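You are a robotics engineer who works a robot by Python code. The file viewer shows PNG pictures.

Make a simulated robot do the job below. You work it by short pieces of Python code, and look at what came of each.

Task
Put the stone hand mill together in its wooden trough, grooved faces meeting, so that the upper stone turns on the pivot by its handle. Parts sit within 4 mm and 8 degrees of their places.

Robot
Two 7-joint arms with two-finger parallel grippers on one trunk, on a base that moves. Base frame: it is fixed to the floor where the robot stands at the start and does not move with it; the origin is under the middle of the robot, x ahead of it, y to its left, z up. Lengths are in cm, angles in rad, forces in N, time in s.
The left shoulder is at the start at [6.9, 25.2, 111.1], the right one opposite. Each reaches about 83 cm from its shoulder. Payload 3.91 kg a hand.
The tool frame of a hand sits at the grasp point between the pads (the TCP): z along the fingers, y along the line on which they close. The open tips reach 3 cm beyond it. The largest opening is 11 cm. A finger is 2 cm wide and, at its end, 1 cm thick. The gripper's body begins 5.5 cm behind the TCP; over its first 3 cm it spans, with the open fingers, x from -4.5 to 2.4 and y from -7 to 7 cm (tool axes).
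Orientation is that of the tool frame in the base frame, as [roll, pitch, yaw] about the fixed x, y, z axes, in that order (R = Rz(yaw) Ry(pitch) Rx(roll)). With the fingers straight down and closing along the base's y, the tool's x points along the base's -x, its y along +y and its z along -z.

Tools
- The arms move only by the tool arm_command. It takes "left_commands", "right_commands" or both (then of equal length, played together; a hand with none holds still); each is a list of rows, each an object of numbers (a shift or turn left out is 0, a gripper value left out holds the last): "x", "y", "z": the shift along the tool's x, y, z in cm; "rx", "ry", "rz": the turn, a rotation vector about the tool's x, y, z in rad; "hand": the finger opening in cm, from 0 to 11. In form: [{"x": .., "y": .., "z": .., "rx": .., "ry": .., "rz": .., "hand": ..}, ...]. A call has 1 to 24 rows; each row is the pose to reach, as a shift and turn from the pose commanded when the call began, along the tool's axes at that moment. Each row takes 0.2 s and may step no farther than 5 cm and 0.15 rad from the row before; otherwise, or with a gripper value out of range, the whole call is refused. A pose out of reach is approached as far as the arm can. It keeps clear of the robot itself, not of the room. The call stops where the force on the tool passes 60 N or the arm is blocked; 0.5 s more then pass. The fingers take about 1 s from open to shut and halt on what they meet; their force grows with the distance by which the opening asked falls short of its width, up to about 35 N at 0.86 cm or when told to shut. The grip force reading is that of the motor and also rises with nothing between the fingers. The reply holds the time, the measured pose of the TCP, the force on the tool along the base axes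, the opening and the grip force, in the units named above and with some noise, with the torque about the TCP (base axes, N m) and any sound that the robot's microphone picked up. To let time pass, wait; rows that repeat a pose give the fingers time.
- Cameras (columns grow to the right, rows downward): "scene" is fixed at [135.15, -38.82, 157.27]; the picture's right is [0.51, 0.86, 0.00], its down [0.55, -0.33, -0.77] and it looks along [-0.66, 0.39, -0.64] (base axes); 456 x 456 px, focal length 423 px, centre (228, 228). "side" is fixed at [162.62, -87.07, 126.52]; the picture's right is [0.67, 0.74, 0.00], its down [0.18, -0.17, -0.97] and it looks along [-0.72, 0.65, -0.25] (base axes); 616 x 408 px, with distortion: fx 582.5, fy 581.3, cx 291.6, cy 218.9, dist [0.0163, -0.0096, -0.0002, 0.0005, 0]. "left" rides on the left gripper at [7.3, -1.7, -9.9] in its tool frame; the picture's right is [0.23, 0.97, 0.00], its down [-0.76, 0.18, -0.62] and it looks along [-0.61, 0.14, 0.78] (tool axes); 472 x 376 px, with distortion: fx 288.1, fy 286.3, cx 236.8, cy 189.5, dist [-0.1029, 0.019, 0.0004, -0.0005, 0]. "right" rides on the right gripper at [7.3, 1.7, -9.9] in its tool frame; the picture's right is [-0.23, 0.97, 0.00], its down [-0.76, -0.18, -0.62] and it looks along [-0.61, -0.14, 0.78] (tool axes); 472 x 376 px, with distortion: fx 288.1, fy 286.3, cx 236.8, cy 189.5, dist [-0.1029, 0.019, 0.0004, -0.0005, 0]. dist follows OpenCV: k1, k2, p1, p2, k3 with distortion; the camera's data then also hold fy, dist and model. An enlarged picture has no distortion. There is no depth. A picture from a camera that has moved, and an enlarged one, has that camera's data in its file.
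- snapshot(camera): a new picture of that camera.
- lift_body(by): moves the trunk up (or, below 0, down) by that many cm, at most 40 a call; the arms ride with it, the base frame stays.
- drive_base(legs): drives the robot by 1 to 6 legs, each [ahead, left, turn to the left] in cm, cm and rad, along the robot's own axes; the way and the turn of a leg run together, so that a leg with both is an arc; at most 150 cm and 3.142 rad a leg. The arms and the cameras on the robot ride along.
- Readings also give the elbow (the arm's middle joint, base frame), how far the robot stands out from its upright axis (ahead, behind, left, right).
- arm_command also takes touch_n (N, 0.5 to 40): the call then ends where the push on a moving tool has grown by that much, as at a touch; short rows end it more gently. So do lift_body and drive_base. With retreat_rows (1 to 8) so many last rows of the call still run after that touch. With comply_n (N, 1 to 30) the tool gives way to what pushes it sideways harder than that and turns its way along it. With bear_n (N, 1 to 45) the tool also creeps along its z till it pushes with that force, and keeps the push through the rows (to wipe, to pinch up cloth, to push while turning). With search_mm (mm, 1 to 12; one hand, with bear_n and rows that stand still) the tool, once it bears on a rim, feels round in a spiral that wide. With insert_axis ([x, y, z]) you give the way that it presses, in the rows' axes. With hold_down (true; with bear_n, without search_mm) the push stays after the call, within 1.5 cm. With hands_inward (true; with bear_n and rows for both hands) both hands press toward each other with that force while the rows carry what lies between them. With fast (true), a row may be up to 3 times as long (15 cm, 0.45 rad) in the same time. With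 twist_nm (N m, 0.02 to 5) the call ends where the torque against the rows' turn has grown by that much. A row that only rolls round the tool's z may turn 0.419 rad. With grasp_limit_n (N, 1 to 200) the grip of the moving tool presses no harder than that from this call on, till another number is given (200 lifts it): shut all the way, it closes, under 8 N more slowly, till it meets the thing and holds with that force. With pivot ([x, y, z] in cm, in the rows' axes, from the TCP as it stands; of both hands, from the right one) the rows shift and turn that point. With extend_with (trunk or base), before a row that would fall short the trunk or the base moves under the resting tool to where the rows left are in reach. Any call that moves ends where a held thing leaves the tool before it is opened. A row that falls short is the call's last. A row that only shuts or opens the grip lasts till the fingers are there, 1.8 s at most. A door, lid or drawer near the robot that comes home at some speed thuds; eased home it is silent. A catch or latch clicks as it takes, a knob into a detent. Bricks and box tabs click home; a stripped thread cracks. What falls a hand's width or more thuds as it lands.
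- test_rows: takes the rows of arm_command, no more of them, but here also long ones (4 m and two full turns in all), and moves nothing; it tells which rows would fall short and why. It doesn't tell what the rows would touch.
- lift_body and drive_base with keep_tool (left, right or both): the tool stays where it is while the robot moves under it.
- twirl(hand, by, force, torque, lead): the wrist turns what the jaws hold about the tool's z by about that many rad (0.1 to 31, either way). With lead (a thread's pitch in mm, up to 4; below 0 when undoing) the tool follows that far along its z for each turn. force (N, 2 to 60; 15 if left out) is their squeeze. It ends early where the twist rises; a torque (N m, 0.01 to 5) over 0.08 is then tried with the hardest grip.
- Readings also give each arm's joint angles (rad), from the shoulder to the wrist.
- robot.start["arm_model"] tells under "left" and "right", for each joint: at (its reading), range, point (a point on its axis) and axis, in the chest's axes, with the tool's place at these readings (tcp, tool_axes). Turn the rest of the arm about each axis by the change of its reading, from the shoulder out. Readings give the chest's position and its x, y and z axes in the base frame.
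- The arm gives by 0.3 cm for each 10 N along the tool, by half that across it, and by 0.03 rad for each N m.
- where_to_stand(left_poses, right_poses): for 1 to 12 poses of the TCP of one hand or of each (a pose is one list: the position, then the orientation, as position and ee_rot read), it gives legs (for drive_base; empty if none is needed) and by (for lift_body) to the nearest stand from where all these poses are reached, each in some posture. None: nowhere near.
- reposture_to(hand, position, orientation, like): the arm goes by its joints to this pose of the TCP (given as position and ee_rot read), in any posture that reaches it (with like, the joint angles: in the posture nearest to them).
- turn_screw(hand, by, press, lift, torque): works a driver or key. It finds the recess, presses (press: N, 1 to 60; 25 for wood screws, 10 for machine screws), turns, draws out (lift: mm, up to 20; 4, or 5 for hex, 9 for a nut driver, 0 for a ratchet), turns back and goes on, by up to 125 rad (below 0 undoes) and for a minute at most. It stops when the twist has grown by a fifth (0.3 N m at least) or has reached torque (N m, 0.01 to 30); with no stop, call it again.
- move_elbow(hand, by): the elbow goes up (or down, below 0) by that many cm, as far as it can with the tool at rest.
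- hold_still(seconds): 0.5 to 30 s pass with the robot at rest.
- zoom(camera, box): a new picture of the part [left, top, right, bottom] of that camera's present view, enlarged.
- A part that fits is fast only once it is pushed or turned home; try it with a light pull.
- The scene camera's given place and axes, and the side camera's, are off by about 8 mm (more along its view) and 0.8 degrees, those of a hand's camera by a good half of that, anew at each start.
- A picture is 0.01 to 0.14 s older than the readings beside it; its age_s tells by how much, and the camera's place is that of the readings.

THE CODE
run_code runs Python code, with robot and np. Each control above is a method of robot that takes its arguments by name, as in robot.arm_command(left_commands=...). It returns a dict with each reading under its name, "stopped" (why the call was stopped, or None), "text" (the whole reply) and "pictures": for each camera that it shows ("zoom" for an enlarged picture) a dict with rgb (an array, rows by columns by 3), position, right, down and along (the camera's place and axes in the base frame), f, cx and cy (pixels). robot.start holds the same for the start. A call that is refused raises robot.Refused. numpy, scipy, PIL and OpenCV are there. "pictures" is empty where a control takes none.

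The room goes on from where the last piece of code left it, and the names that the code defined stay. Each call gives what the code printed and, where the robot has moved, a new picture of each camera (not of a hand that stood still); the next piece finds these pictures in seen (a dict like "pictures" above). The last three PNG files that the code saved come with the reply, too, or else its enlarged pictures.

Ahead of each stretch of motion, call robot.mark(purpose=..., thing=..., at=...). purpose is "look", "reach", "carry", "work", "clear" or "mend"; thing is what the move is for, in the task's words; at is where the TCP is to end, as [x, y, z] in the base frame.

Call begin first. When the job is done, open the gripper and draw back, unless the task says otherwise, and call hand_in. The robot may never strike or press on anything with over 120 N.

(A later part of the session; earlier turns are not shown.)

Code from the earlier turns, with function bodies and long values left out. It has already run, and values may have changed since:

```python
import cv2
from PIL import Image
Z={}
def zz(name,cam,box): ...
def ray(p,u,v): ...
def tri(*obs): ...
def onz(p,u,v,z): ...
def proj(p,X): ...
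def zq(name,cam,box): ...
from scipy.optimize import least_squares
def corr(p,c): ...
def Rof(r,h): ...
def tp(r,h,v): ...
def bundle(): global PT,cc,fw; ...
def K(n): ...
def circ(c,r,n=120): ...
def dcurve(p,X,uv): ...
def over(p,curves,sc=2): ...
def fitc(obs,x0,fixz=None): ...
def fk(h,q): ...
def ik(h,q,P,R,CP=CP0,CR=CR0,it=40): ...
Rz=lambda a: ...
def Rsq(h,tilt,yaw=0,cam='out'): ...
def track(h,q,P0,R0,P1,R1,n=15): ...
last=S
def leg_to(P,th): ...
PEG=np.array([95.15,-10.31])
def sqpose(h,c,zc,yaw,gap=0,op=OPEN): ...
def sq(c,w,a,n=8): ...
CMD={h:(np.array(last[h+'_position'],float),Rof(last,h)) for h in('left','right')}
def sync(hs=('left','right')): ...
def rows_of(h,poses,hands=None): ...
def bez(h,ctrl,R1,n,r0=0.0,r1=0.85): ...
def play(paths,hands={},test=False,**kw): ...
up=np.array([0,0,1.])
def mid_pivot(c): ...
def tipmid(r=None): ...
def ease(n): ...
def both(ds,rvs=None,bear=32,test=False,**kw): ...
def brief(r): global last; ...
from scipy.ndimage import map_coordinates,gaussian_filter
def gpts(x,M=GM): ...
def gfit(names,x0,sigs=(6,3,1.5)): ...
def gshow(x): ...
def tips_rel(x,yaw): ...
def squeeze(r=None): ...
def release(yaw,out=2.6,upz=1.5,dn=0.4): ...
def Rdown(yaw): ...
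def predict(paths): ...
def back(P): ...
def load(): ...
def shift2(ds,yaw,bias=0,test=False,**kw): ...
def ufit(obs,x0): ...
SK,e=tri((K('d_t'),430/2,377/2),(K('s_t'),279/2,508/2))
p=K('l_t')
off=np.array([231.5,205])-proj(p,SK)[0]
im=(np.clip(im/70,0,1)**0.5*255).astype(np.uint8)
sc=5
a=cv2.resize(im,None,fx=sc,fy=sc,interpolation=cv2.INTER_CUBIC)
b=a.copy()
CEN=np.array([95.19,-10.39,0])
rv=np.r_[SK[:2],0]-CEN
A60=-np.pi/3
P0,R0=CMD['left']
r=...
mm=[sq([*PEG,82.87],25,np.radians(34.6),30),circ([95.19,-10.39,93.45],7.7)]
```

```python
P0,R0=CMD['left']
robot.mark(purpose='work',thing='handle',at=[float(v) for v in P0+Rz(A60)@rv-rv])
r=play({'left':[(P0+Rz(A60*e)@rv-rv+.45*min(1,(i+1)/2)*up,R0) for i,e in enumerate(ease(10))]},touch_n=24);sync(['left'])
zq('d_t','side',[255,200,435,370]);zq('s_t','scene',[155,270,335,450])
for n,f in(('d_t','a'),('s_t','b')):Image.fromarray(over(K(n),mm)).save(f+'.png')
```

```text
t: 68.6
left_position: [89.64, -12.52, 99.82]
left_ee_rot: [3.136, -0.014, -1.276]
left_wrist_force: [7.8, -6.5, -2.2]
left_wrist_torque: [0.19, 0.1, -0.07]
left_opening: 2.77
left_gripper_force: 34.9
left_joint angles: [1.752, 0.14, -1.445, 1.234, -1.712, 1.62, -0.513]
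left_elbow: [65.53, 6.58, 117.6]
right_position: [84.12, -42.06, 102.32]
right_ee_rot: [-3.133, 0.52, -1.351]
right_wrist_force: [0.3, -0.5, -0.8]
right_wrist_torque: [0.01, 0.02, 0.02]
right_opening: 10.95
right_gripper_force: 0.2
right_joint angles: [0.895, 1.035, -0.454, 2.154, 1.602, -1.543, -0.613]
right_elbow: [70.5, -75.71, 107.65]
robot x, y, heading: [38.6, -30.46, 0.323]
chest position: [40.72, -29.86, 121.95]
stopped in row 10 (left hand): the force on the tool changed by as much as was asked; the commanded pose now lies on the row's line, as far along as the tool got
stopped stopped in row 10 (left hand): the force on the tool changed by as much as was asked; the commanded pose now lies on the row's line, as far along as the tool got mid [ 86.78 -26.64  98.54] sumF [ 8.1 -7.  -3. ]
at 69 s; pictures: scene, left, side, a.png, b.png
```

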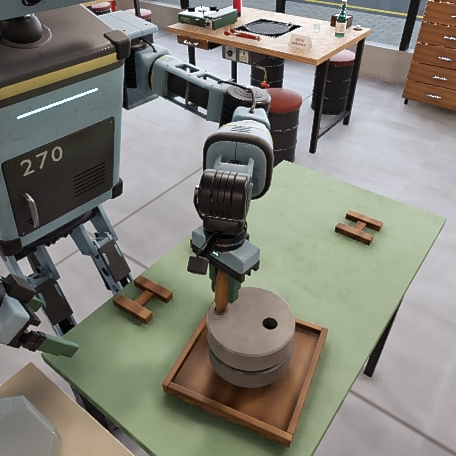

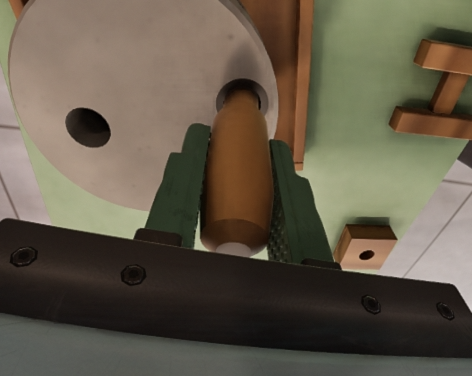

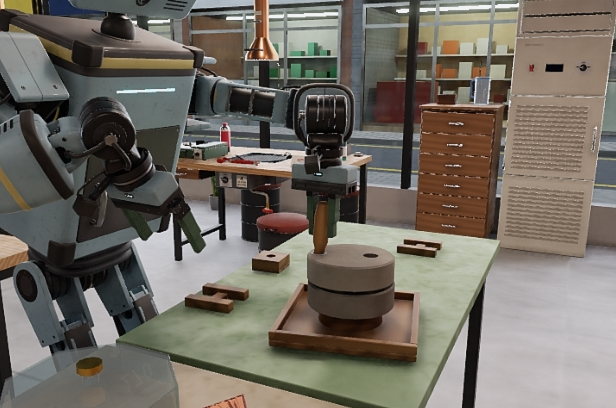

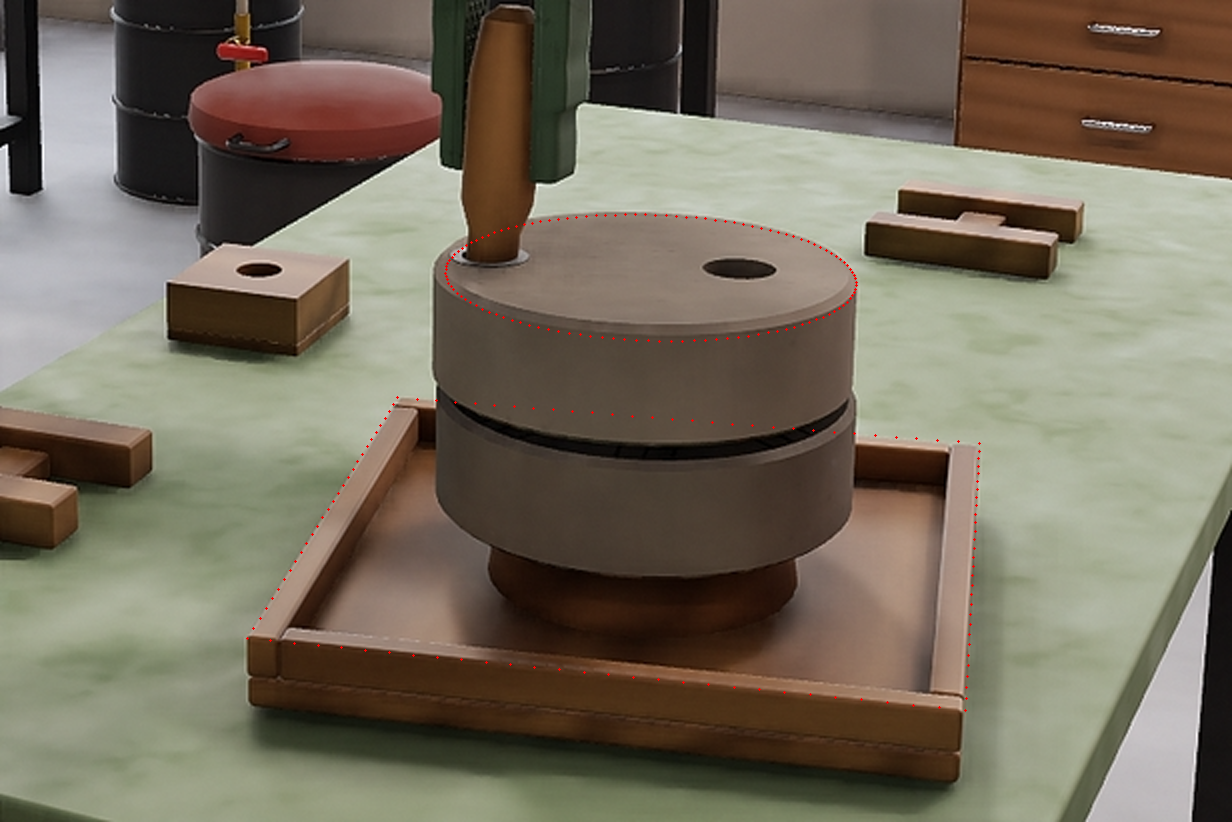

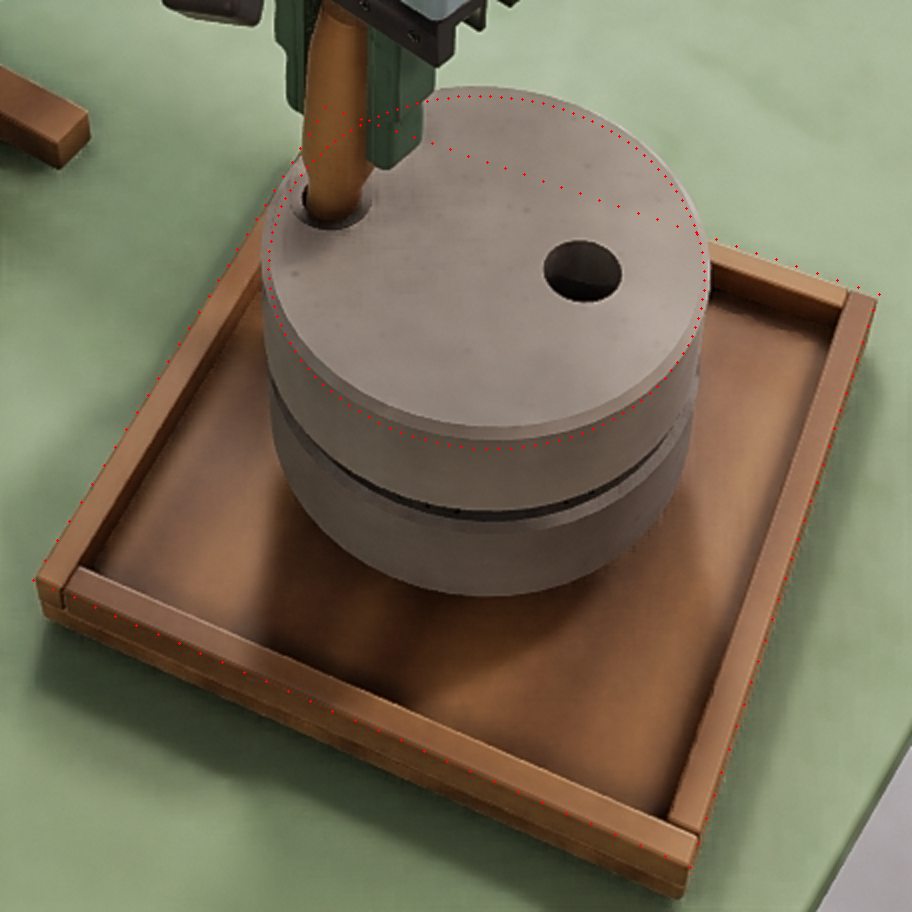

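```python
sk2,e=tri((K('d_t'),491/2,258/2),(K('s_t'),333/2,204/2));fd2,e2=tri((K('d_t'),739/2,268/2),(K('s_t'),583/2,271/2));print(sk2,e,fd2,e2,np.degrees(np.arctan2(*(sk2-fd2)[1::-1])))
xu=ufit([('s_t',7.7,0,[(480,87),(490,426),(704,262),(269,245),(350,381),(640,370),(620,131)]),
('d_t',7.7,0,[(441,262),(850,278),(650,322),(640,213),(520,307),(780,313)])],[95.1,-10.3,93.8,0,0]);gshow(xu)
print(gpts(xu,np.array([[0,0,-4.5]])))
zq('d_t2','side',[270,195,374,264]);zq('s_t2','scene',[185,255,261,331]);zq('r_t','right',[120,140,240,236])
Image.fromarray(cv2.resize(Z['d_t2']['rgb'],None,fx=2,fy=2)).save('a.png');Image.fromarray(cv2.resize(Z['s_t2']['rgb'],None,fx=2,fy=2)).save('b.png');Image.fromarray(cv2.resize(Z['r_t']['rgb'][::-1,::-1],None,fx=2,fy=2)).save('c.png')
```

```text
[ 90.32 -13.88  93.64] [np.float64(0.06713119855828087), np.float64(0.06713119855829497)] [97.53 -7.88 93.64] [np.float64(0.04152112217821455), np.float64(0.041521122178226184)] -140.17274075330204
res [-0.12  0.84  1.01 -0.17 -0.6  -3.64 -1.11  0.43  0.26 -0.04  0.48  0.14  0.14]
top centre [ 94.68 -10.09  93.62] tilt(x,y)deg [-1.83 -1.49] yaw 0.0
[[ 94.8  -10.24  89.12]]
at 69 s; pictures: a.png, b.png, c.png
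```

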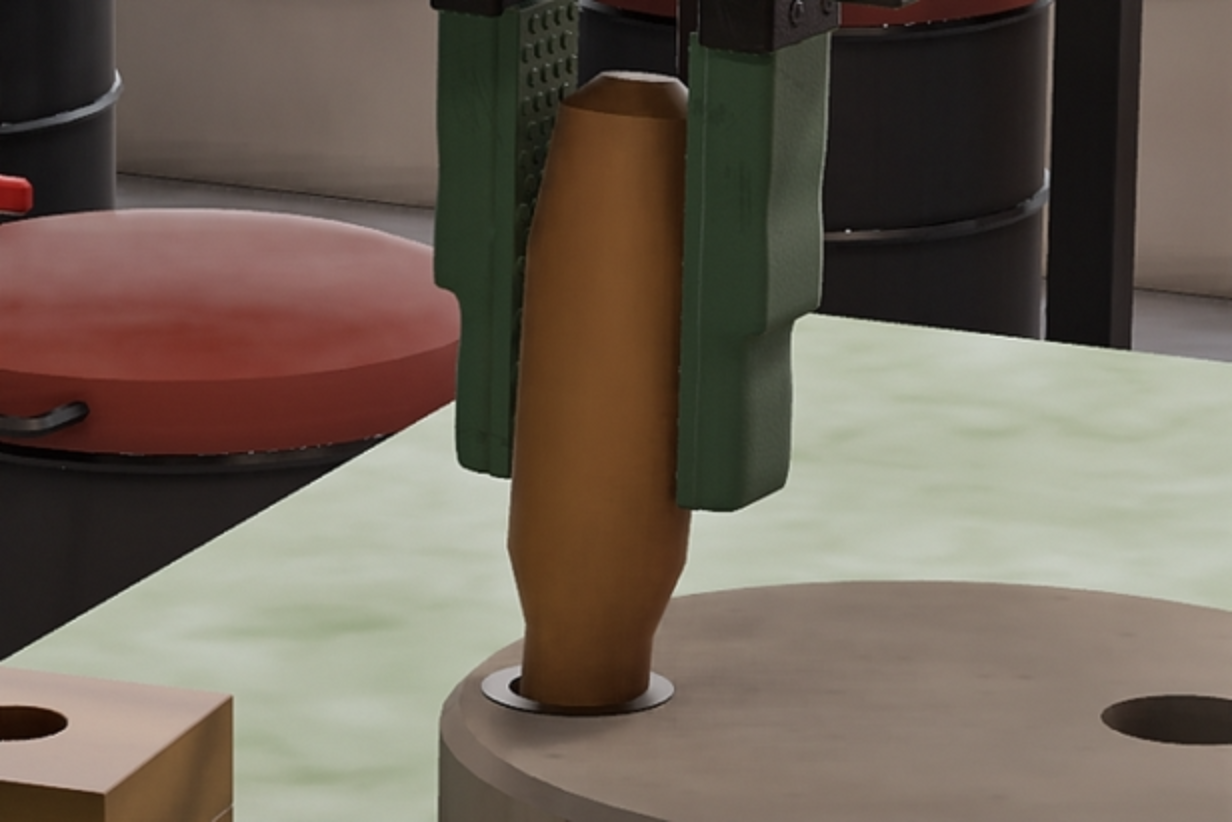

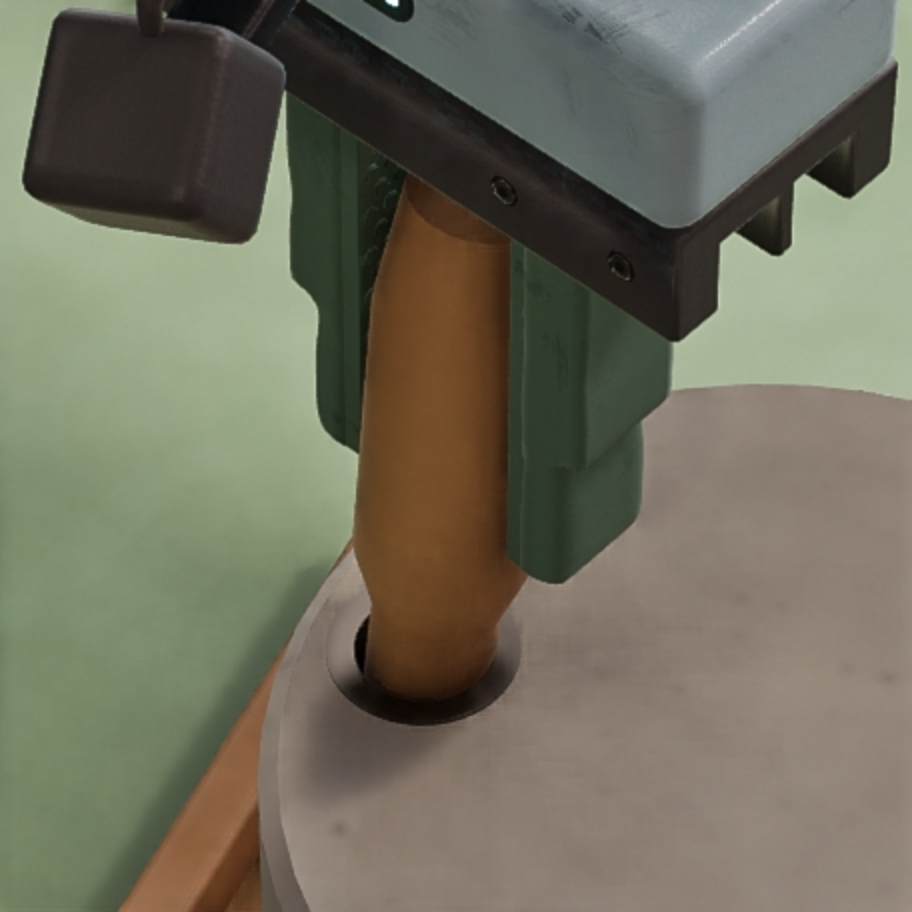

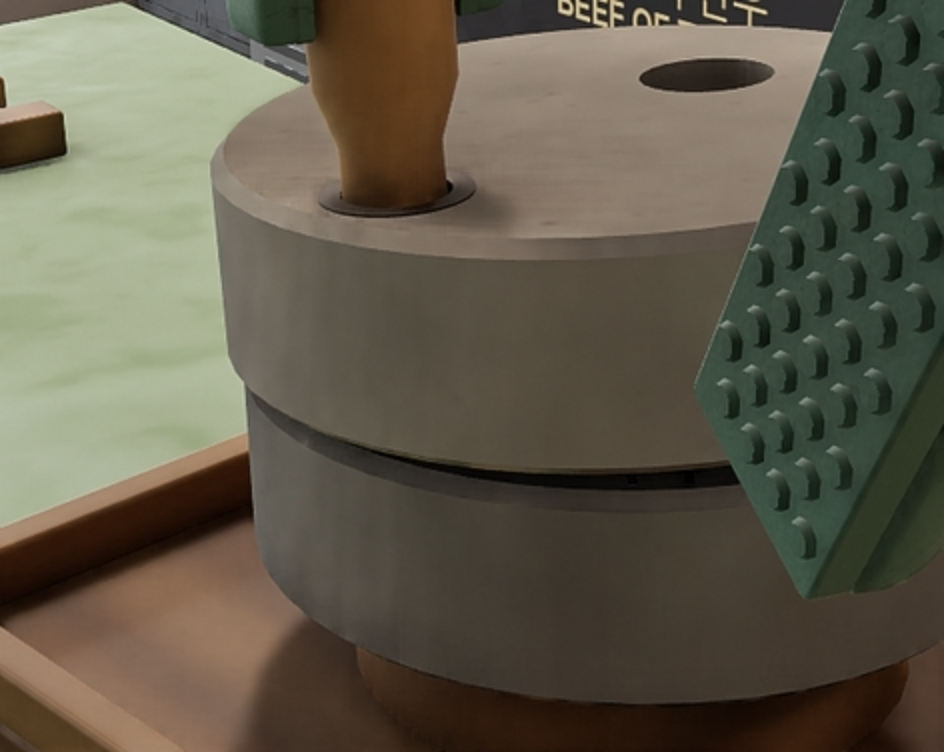

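```python
P0,R0=CMD['left'];d=np.array([1.05,-1.6,-.3])
robot.mark(purpose='mend',thing='upper stone',at=[float(v) for v in P0+d])
r=play({'left':[(P0+d*e,R0) for e in ease(6)]});sync(['left'])
def views():
    zq('d_t','side',[290,232,420,330]);zq('s_t','scene',[196,280,306,390]);zq('r_t','right',[120,130,240,226]);zq('l_t','left',[0,0,330,263])
    cs=[circ([95.15,-10.35,93.44],7.7),circ([95.15,-10.35,88.62],8)]
    Image.fromarray(over(K('d_t'),cs)).save('a.png');Image.fromarray(over(K('s_t'),cs)).save('b.png');Image.fromarray(cv2.resize(Z['r_t']['rgb'][::-1,::-1],None,fx=2,fy=2)).save('c.png')
views()
```

```text
t: 70.2
left_position: [90.49, -13.89, 99.71]
left_ee_rot: [3.128, -0.009, -1.271]
left_wrist_force: [-5.8, 2.6, 0.8]
left_wrist_torque: [0.12, 0.28, -0.03]
left_opening: 2.77
left_gripper_force: 35.1
left_joint angles: [1.754, 0.082, -1.45, 1.157, -1.712, 1.621, -0.525]
left_elbow: [65.91, 4.68, 117.37]
right_position: [83.95, -42.05, 102.38]
right_ee_rot: [-3.133, 0.518, -1.351]
right_wrist_force: [0.1, 0.4, 0.2]
right_wrist_torque: [0.0, 0.01, 0.0]
right_opening: 10.95
right_gripper_force: 0.1
right_joint angles: [0.895, 1.035, -0.454, 2.152, 1.6, -1.543, -0.613]
right_elbow: [70.5, -75.71, 107.65]
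robot x, y, heading: [38.6, -30.47, 0.323]
chest position: [40.4, -29.65, 121.96]
stopped None mid [ 87.11 -27.32  98.51] sumF [-5.7  3.   1. ]
at 70 s; pictures: scene, left, side, a.png, b.png, c.png
```

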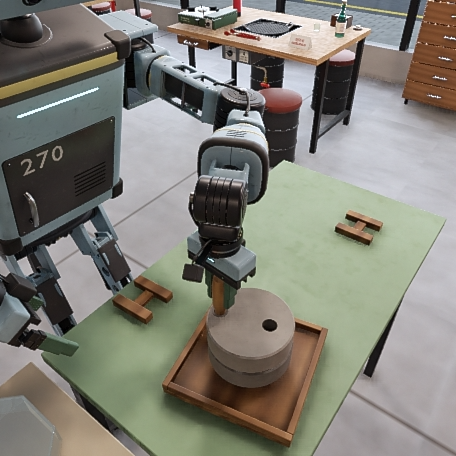

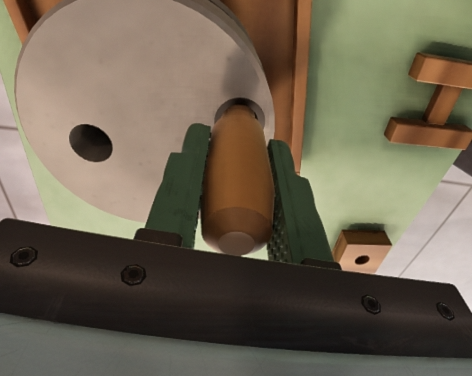

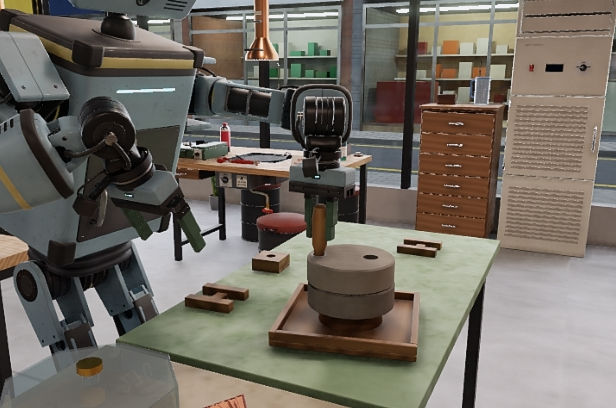

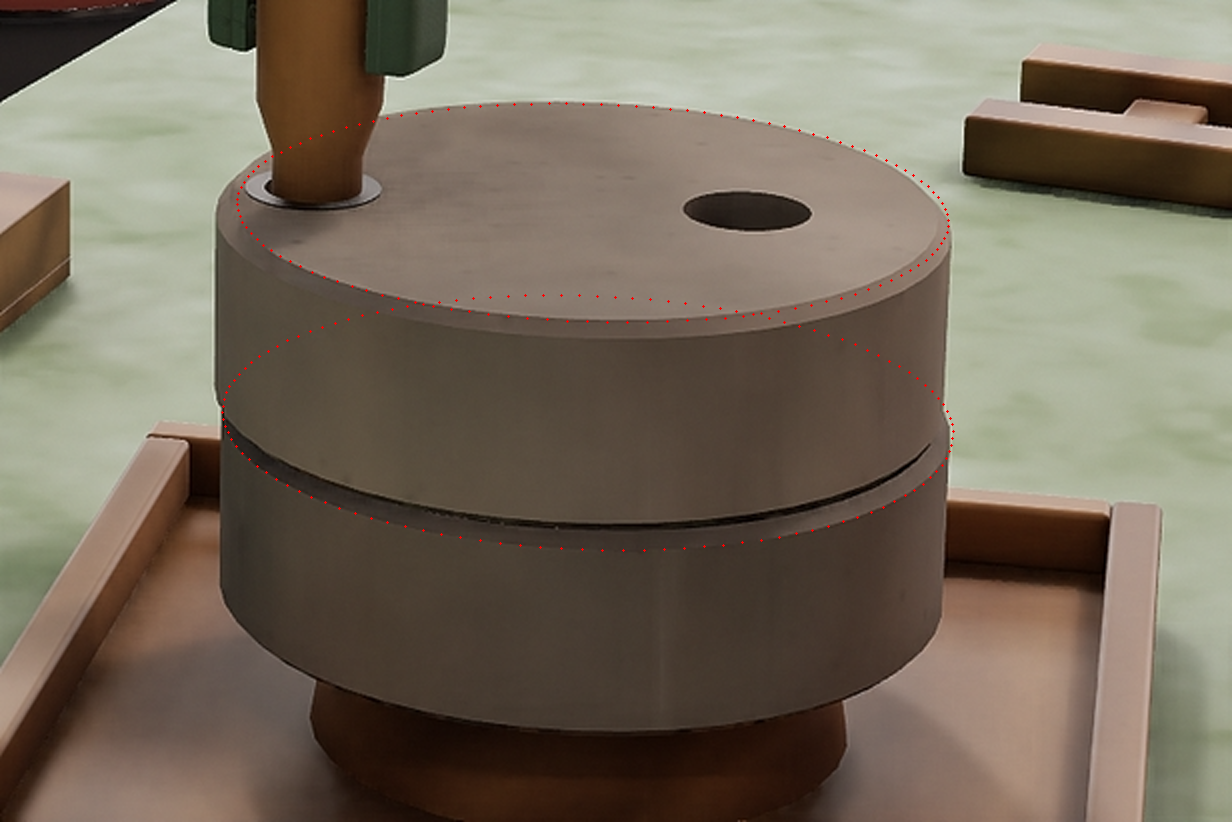

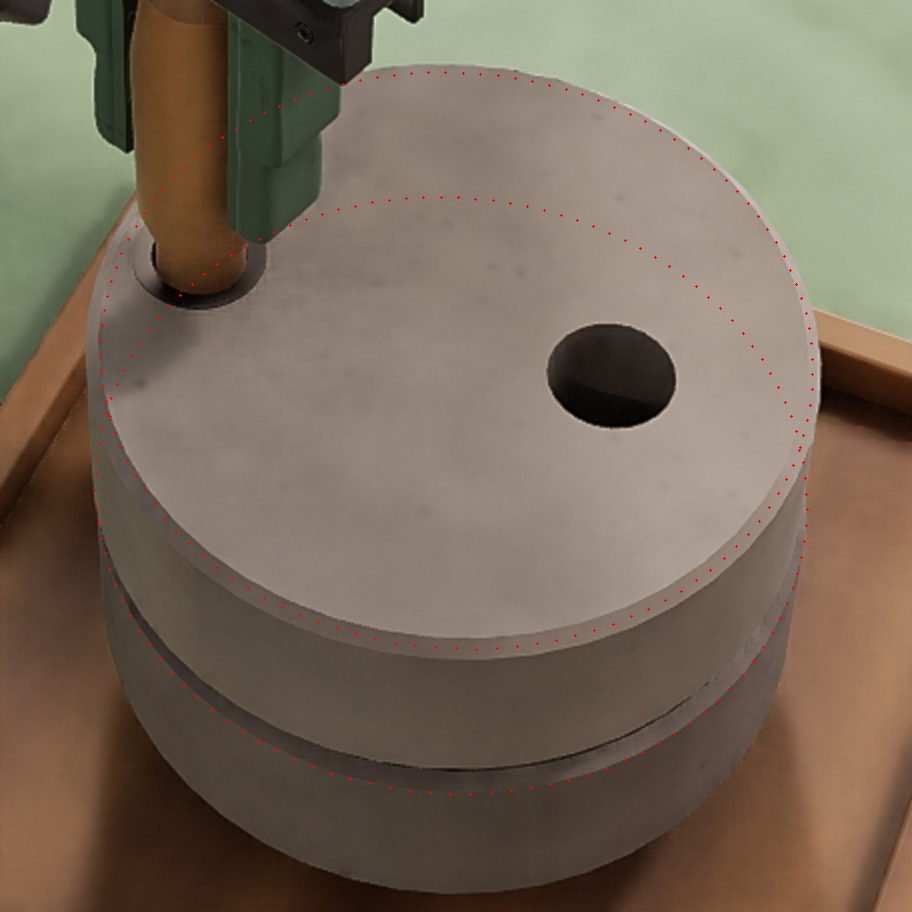

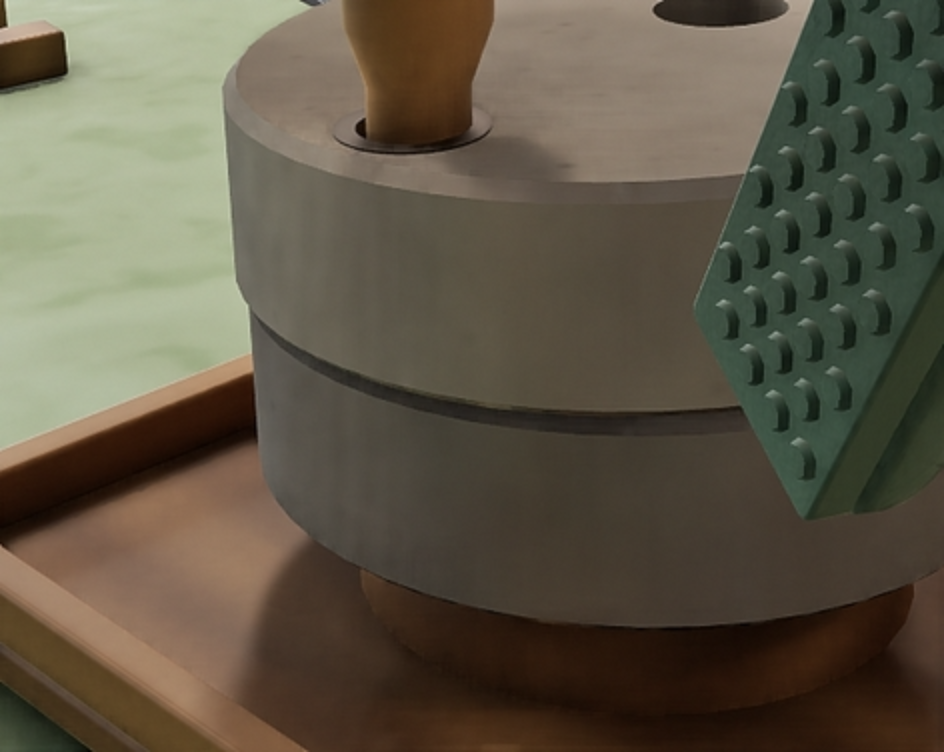

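```python
def edgefit(specs,c0,z,rr):
    # specs: (picture, azimuth ranges); finds the edge near the projected circle and fits x,y
    c=np.array(c0,float)
    for w in(5,3):
        obs=[]
        for n,azs in specs:
            p=K(n);g=gaussian_filter(p['rgb'].astype(float),(.8,.8,0))
            pts=[]
            for a in azs:
                a=np.radians(a);X=lambda t:np.array([c[0]+rr*np.cos(t),c[1]+rr*np.sin(t),z])
                q=proj(p,X(a))[0];t=proj(p,X(a+.01))[0]-q;t/=np.linalg.norm(t);nn=np.array([-t[1],t[0]])
                s=np.arange(-w,w+.01,.25)
                prof=np.mean([[map_coordinates(g[...,k],(q+np.outer(s,nn)+j*t-.5).T[::-1],order=1) for k in range(3)] for j in range(-3,4)],0)
                gr=np.linalg.norm(np.gradient(prof,axis=1),axis=0);gr=gaussian_filter(gr,2);pts.append(q+nn*s[np.argmax(gr)])
            obs.append((p,pts))
        o=least_squares(lambda x:np.concatenate([dcurve(p,circ([*x,z],rr,240),pts) for p,pts in obs]),c,loss='cauchy',f_scale=.7);c=o.x
    return c,round(float(np.median(abs(o.fun))),2)
def centres(cu=(94.85,-10.3)):
    a=edgefit([('s_t',list(range(-110,40,6))+list(range(120,160,5))),('d_t',range(-110,20,8))],cu,93.44,7.7)
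    b=edgefit([('s_t',range(-100,30,6)),('d_t',range(-120,25,6))],cu,93.14,8)
    c=edgefit([('s_t',range(-100,30,6)),('d_t',range(-120,25,6))],(95.1,-10.35),88.62,8)
    print('upper',a,b,'lower',c)
centres();print(tri((K('d_t'),748/2,211/2),(K('s_t'),611.5/2,376/2)),tri((K('d_t'),314/2,188/2),(K('s_t'),200/2,257/2)))
```

```text
upper (array([ 94.92, -10.27]), 0.26) (array([ 94.92, -10.27]), 0.4) lower (array([ 95.14, -10.32]), 0.26)
(array([97.7 , -8.04, 93.4 ]), [np.float64(0.019997831058497444), np.float64(0.019997831058485887)]) (array([ 90.32, -13.99,  93.47]), [np.float64(0.03505706578832138), np.float64(0.03505706578834015)])
at 70 s; pictures: none, as the robot has not moved
```

```python
P0,R0=CMD['left'];d=np.array([.8,-.27,-.1])
robot.mark(purpose='mend',thing='upper stone',at=[float(v) for v in P0+d])
r=play({'left':[(P0+d*e,R0) for e in ease(4)]});sync(['left'])
views();centres((95.0,-10.3))
```

```text
t: 71.2
left_position: [91.1, -14.15, 99.62]
left_ee_rot: [3.122, -0.011, -1.272]
left_wrist_force: [-7.7, 1.5, 4.1]
left_wrist_torque: [0.02, 0.51, -0.02]
left_opening: 2.77
left_gripper_force: 35.2
left_joint angles: [1.756, 0.052, -1.449, 1.098, -1.709, 1.62, -0.557]
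left_elbow: [66.3, 4.0, 117.6]
right_position: [83.84, -41.98, 102.36]
right_ee_rot: [-3.132, 0.522, -1.352]
right_wrist_force: [-1.2, 0.6, 0.4]
right_wrist_torque: [-0.04, 0.01, 0.03]
right_opening: 10.95
right_gripper_force: 0.0
right_joint angles: [0.894, 1.035, -0.454, 2.152, 1.6, -1.543, -0.613]
right_elbow: [70.5, -75.71, 107.65]
robot x, y, heading: [38.6, -30.47, 0.323]
chest position: [40.41, -29.85, 121.9]
stopped None mid [ 87.35 -27.42  98.47] sumF [-8.9  2.1  4.5]
upper (array([ 95.28, -10.31]), 0.28) (array([ 95.28, -10.32]), 0.51) lower (array([ 95.01, -10.15]), 1.34)
at 71 s; pictures: scene, left, side, a.png, b.png, c.png
```

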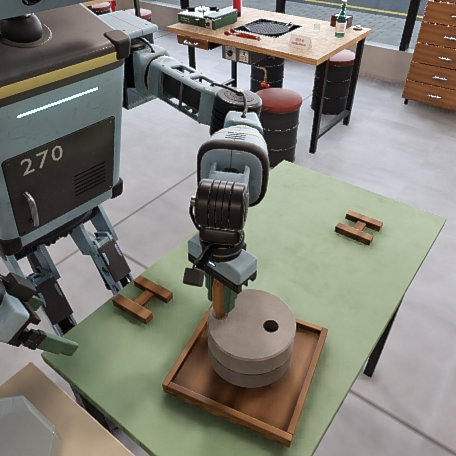

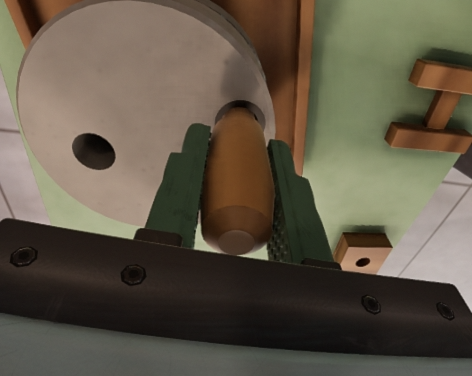

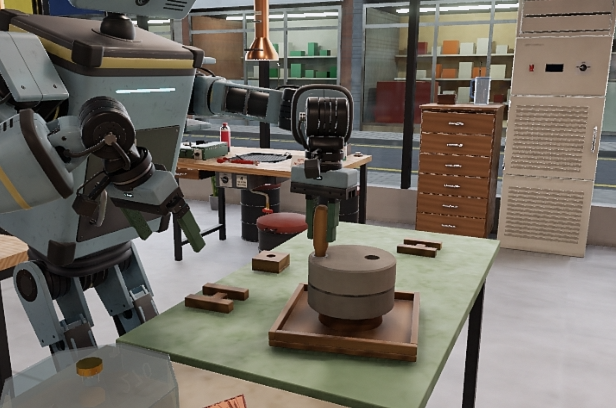

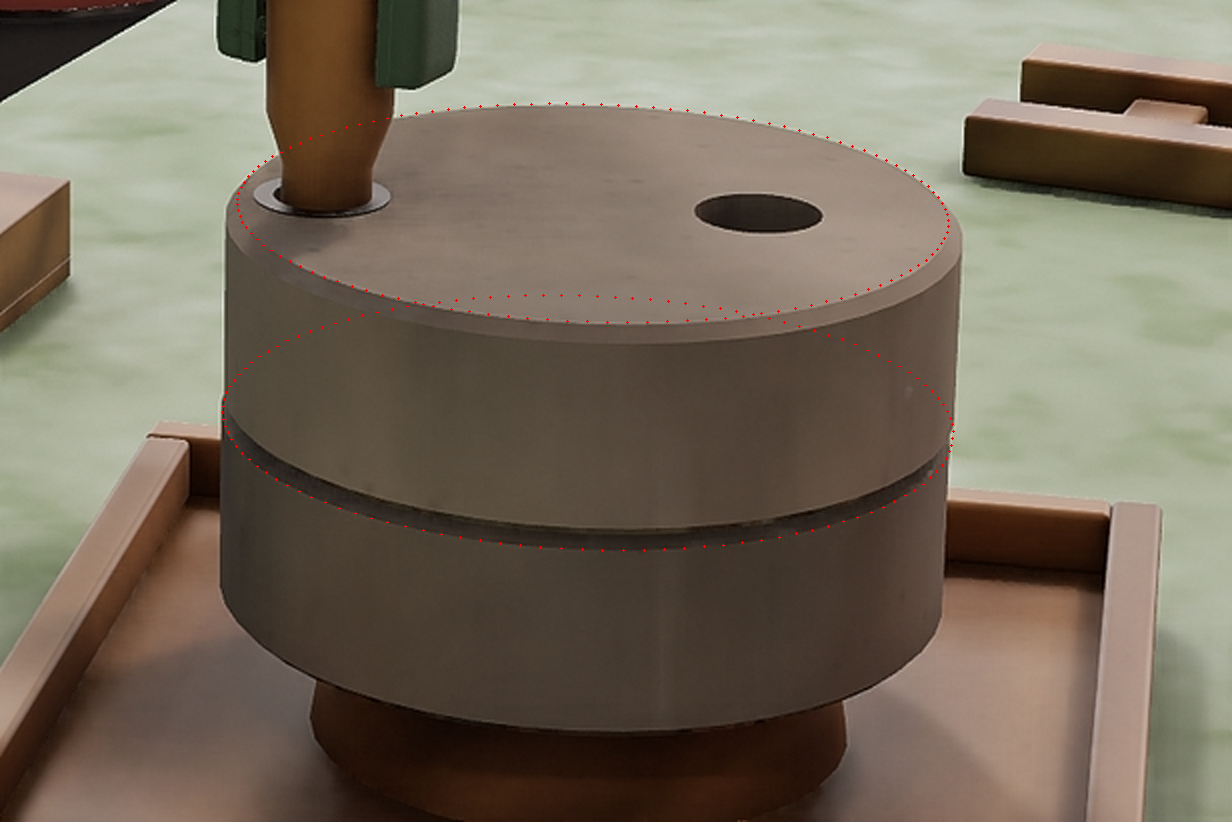

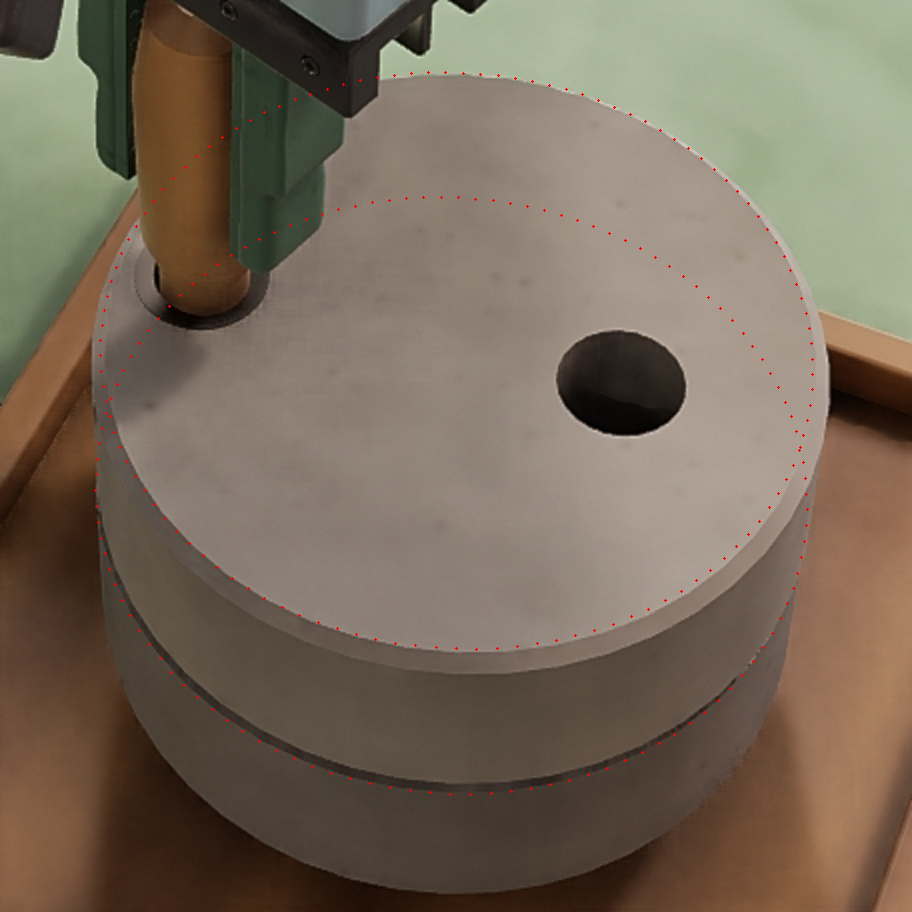

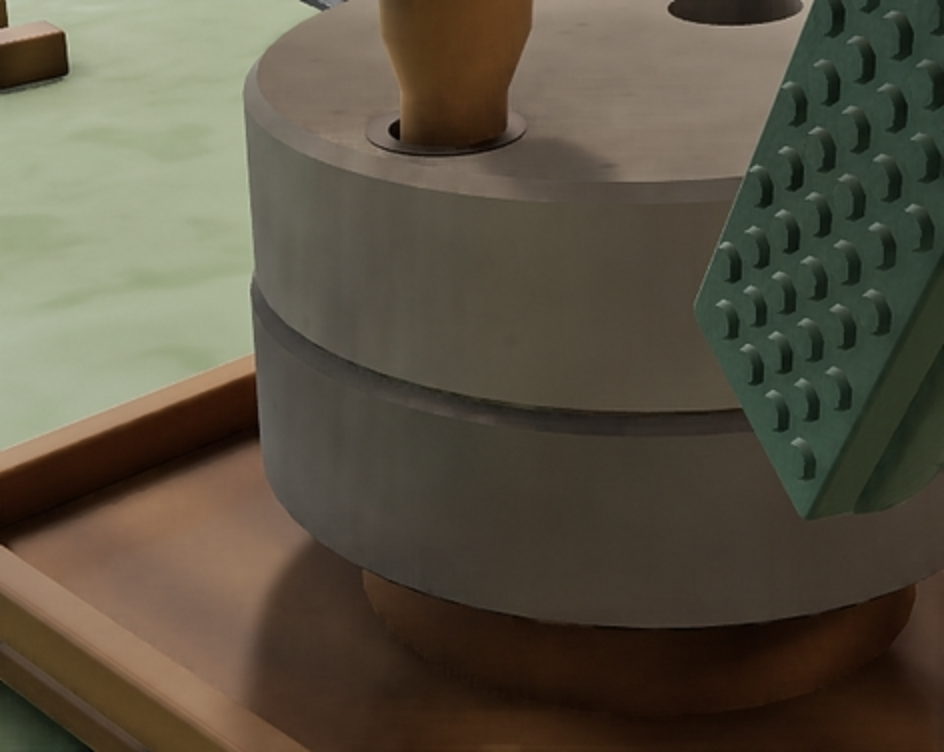

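```python
P0,R0=CMD['left'];P1=P0+[-.35,.08,.1];Pe=np.array([72,2,113.])
robot.mark(purpose='clear',thing='handle',at=[float(v) for v in Pe])
ps=[(P0+[-.25,.05,.1],R0),(P1,R0),(P1+.4*up,R0),(P1+1.8*up,R0),(P1+4*up,R0),(P1+6.6*up,R0)]
cp=np.array([P1+6.6*up,P1+13.5*up,Pe]);ps+=[((1-t)**2*cp[0]+2*t*(1-t)*cp[1]+t*t*cp[2],R0) for t in(.22,.43,.61,.76,.88,.96,1)]
hh=[3.6,5,6.5,7,7,7]+[7]*7
print([p[0].round(1).tolist() for p in ps])
if 'every row' in play({'left':ps},{'left':hh},test=True)['text']: r=play({'left':ps},{'left':hh});sync(['left'])
views();centres((95.25,-10.3))
zq('d_f','side',[270,195,430,330]);zq('s_f','scene',[180,255,320,395])
for n,f in(('d_f','a'),('s_f','b')):Image.fromarray(cv2.resize(Z[n]['rgb'],None,fx=2,fy=2,interpolation=cv2.INTER_CUBIC)).save(f+'.png')
```

```text
[[90.8, -14.1, 99.7], [90.8, -14.1, 99.7], [90.8, -14.1, 100.1], [90.8, -14.1, 101.5], [90.8, -14.1, 103.7], [90.8, -14.1, 106.3], [89.8, -13.3, 109.0], [87.3, -11.1, 110.9], [83.8, -8.1, 112.1], [79.9, -4.8, 112.7], [76.2, -1.6, 113.0], [73.5, 0.7, 113.0], [72.0, 2.0, 113.0]]
every row is in reach
Traceback (most recent call last):
  File "code56", line 8, in <module>
    if 'every row' in play({'left':ps},{'left':hh},test=True)['text']: r=play({'left':ps},{'left':hh});sync(['left'])
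                                                                         ~~~~^^^^^^^^^^^^^^^^^^^^^^^^^
  File "code16", line 27, in play
    r=robot.arm_command(**a,**kw);show(r)
Refused: row 10 steps farther than a row can; nothing moved
at 71 s; pictures: scene, side
```

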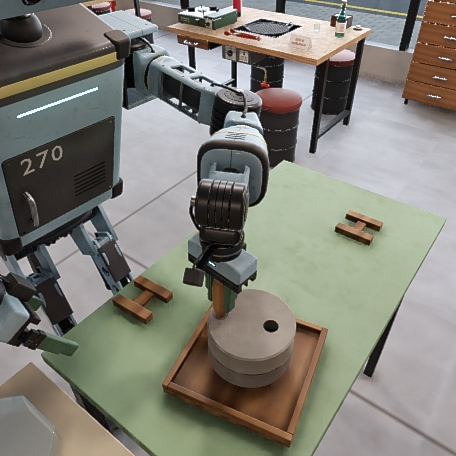

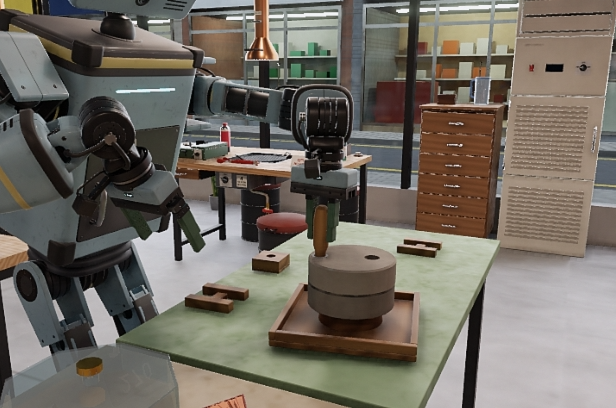

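```python
ps=ps[:6]+[((1-t)**2*cp[0]+2*t*(1-t)*cp[1]+t*t*cp[2],R0) for t in(.22,.41,.57,.70,.81,.90,.965,1)];hh=[3.6,5,6.5]+[7]*11
robot.mark(purpose='clear',thing='handle',at=[float(v) for v in Pe])
r=play({'left':ps},{'left':hh});sync(['left'])
views();centres((95.25,-10.3))
zq('d_f','side',[270,195,430,330]);zq('s_f','scene',[180,255,320,395])
for n,f in(('d_f','a'),('s_f','b')):Image.fromarray(cv2.resize(Z[n]['rgb'],None,fx=2,fy=2,interpolation=cv2.INTER_CUBIC)).save(f+'.png')
```

```text
t: 74.8
left_position: [72.12, 2.03, 112.31]
left_ee_rot: [3.14, -0.016, -1.272]
left_wrist_force: [-0.6, -0.3, -0.2]
left_wrist_torque: [-0.04, 0.01, 0.0]
left_opening: 7.0
left_gripper_force: 0.1
left_joint angles: [1.979, 0.822, -1.375, 2.004, -1.386, 1.768, -0.382]
left_elbow: [50.99, 23.74, 124.25]
right_position: [83.92, -41.97, 102.29]
right_ee_rot: [-3.133, 0.524, -1.354]
right_wrist_force: [1.0, -0.1, -0.9]
right_wrist_torque: [-0.01, 0.01, 0.02]
right_opening: 10.95
right_gripper_force: 0.0
right_joint angles: [0.897, 1.037, -0.452, 2.154, 1.602, -1.543, -0.611]
right_elbow: [70.5, -75.71, 107.65]
robot x, y, heading: [38.6, -30.48, 0.323]
chest position: [40.57, -29.9, 121.75]
stopped None mid [ 77.93 -19.32 104.78] sumF [ 0.4 -0.4 -1.1]
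upper (array([ 95.31, -10.32]), 0.48) (array([ 95.3 , -10.32]), 0.47) lower (array([ 95.12, -10.31]), 0.49)
at 75 s; pictures: scene, left, side, c.png, a.png, b.png
```

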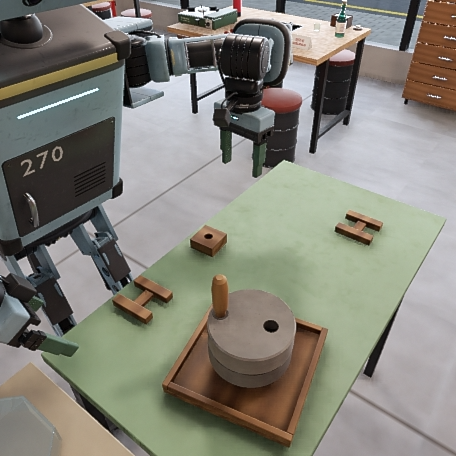

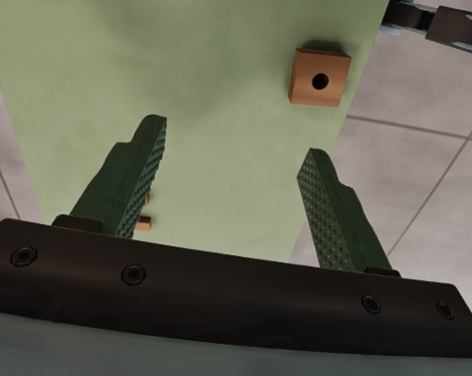

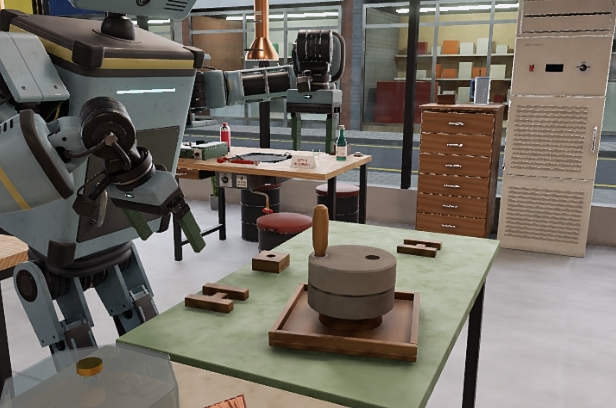

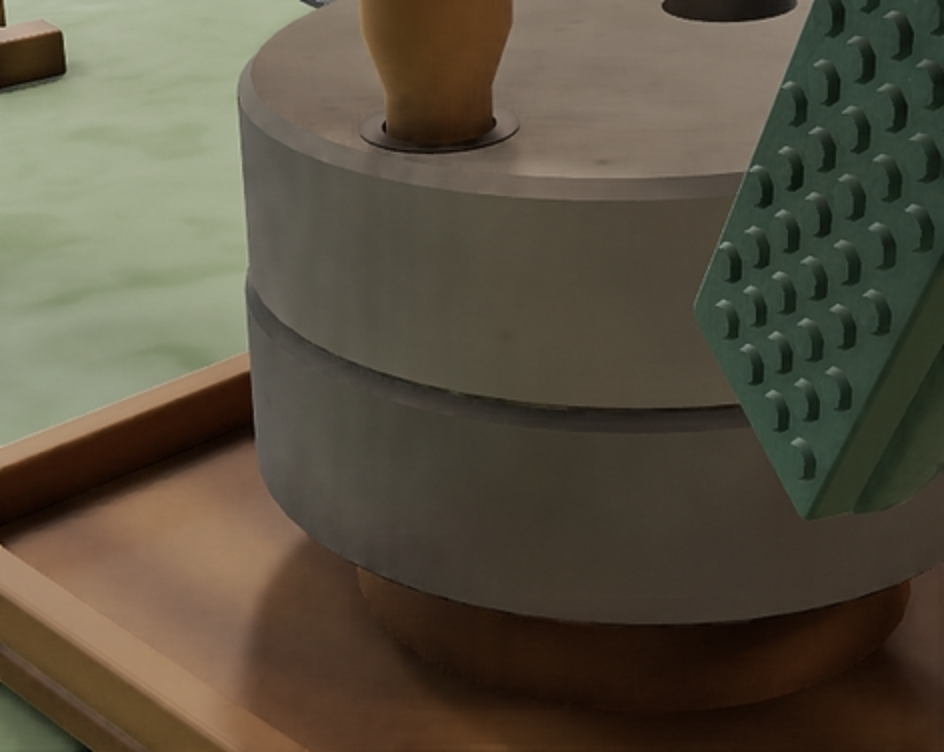

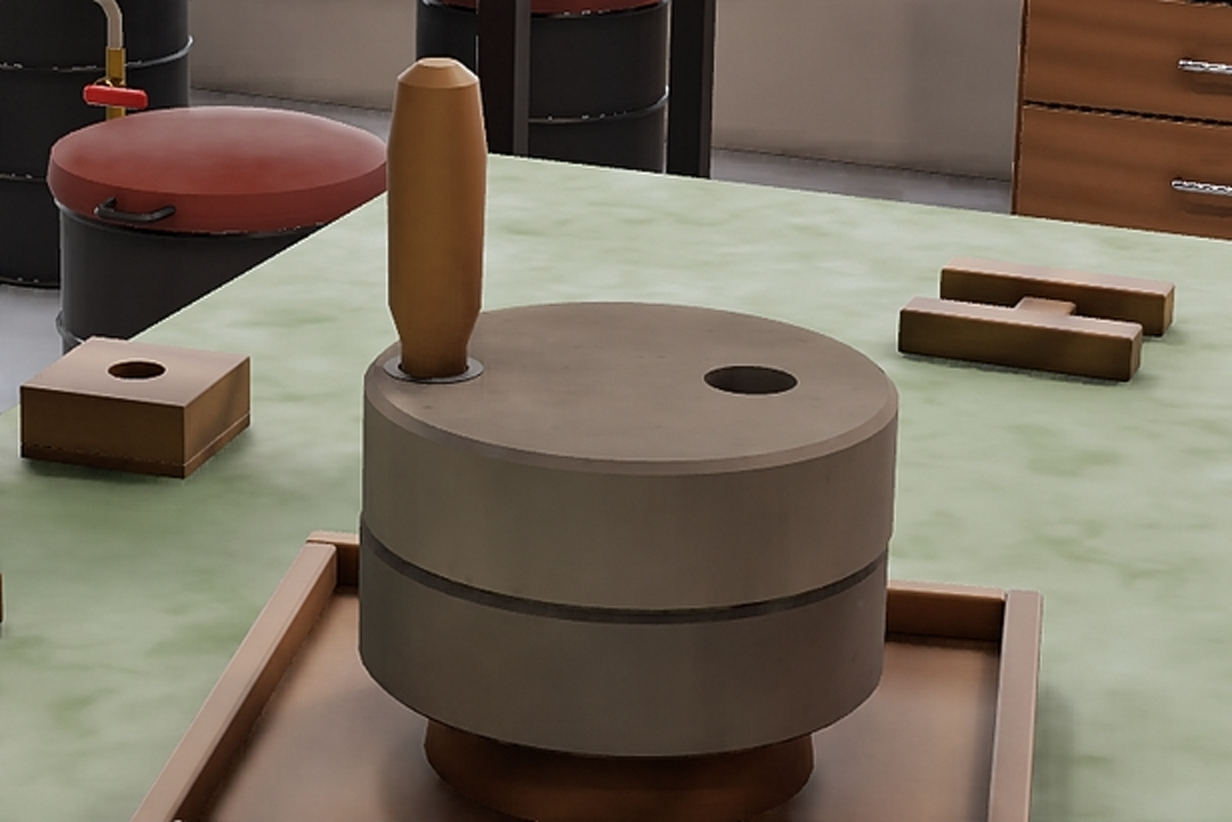

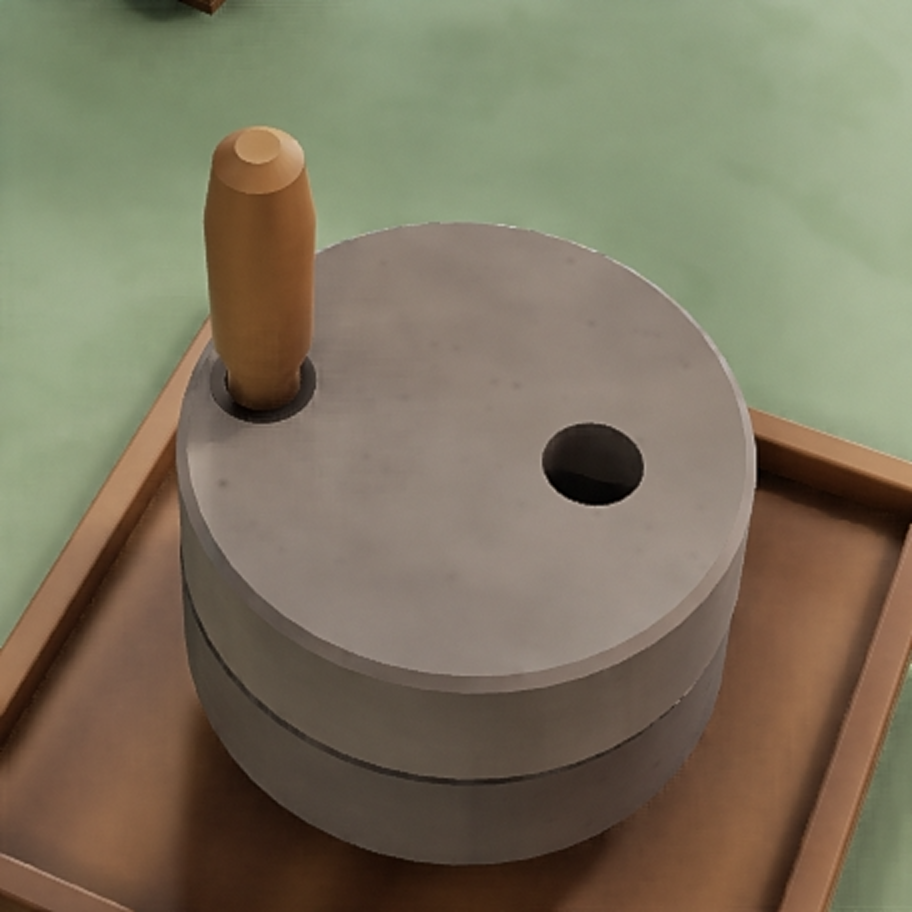

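```python
ht=tri((K('d_f'),439/2,62/2),(K('s_f'),258/2,145/2))[0];sk=tri((K('d_f'),434/2,369/2),(K('s_f'),263/2,380/2))[0];fd=tri((K('d_f'),751/2,380/2),(K('s_f'),593/2,464/2))[0]
print(ht,sk,fd,'lean deg',np.degrees(np.arctan2(np.linalg.norm((ht-sk)[:2]),(ht-sk)[2])),'above face',(ht-sk)[2])
```

```text
[ 90.81 -14.11 102.91] [ 90.78 -14.17  93.4 ] [97.97 -7.94 93.39] lean deg 0.39793789726133727 above face 9.517860077142018
at 75 s; pictures: none, as the robot has not moved
```

Request:
hand_in()

```text
Handed in.
```

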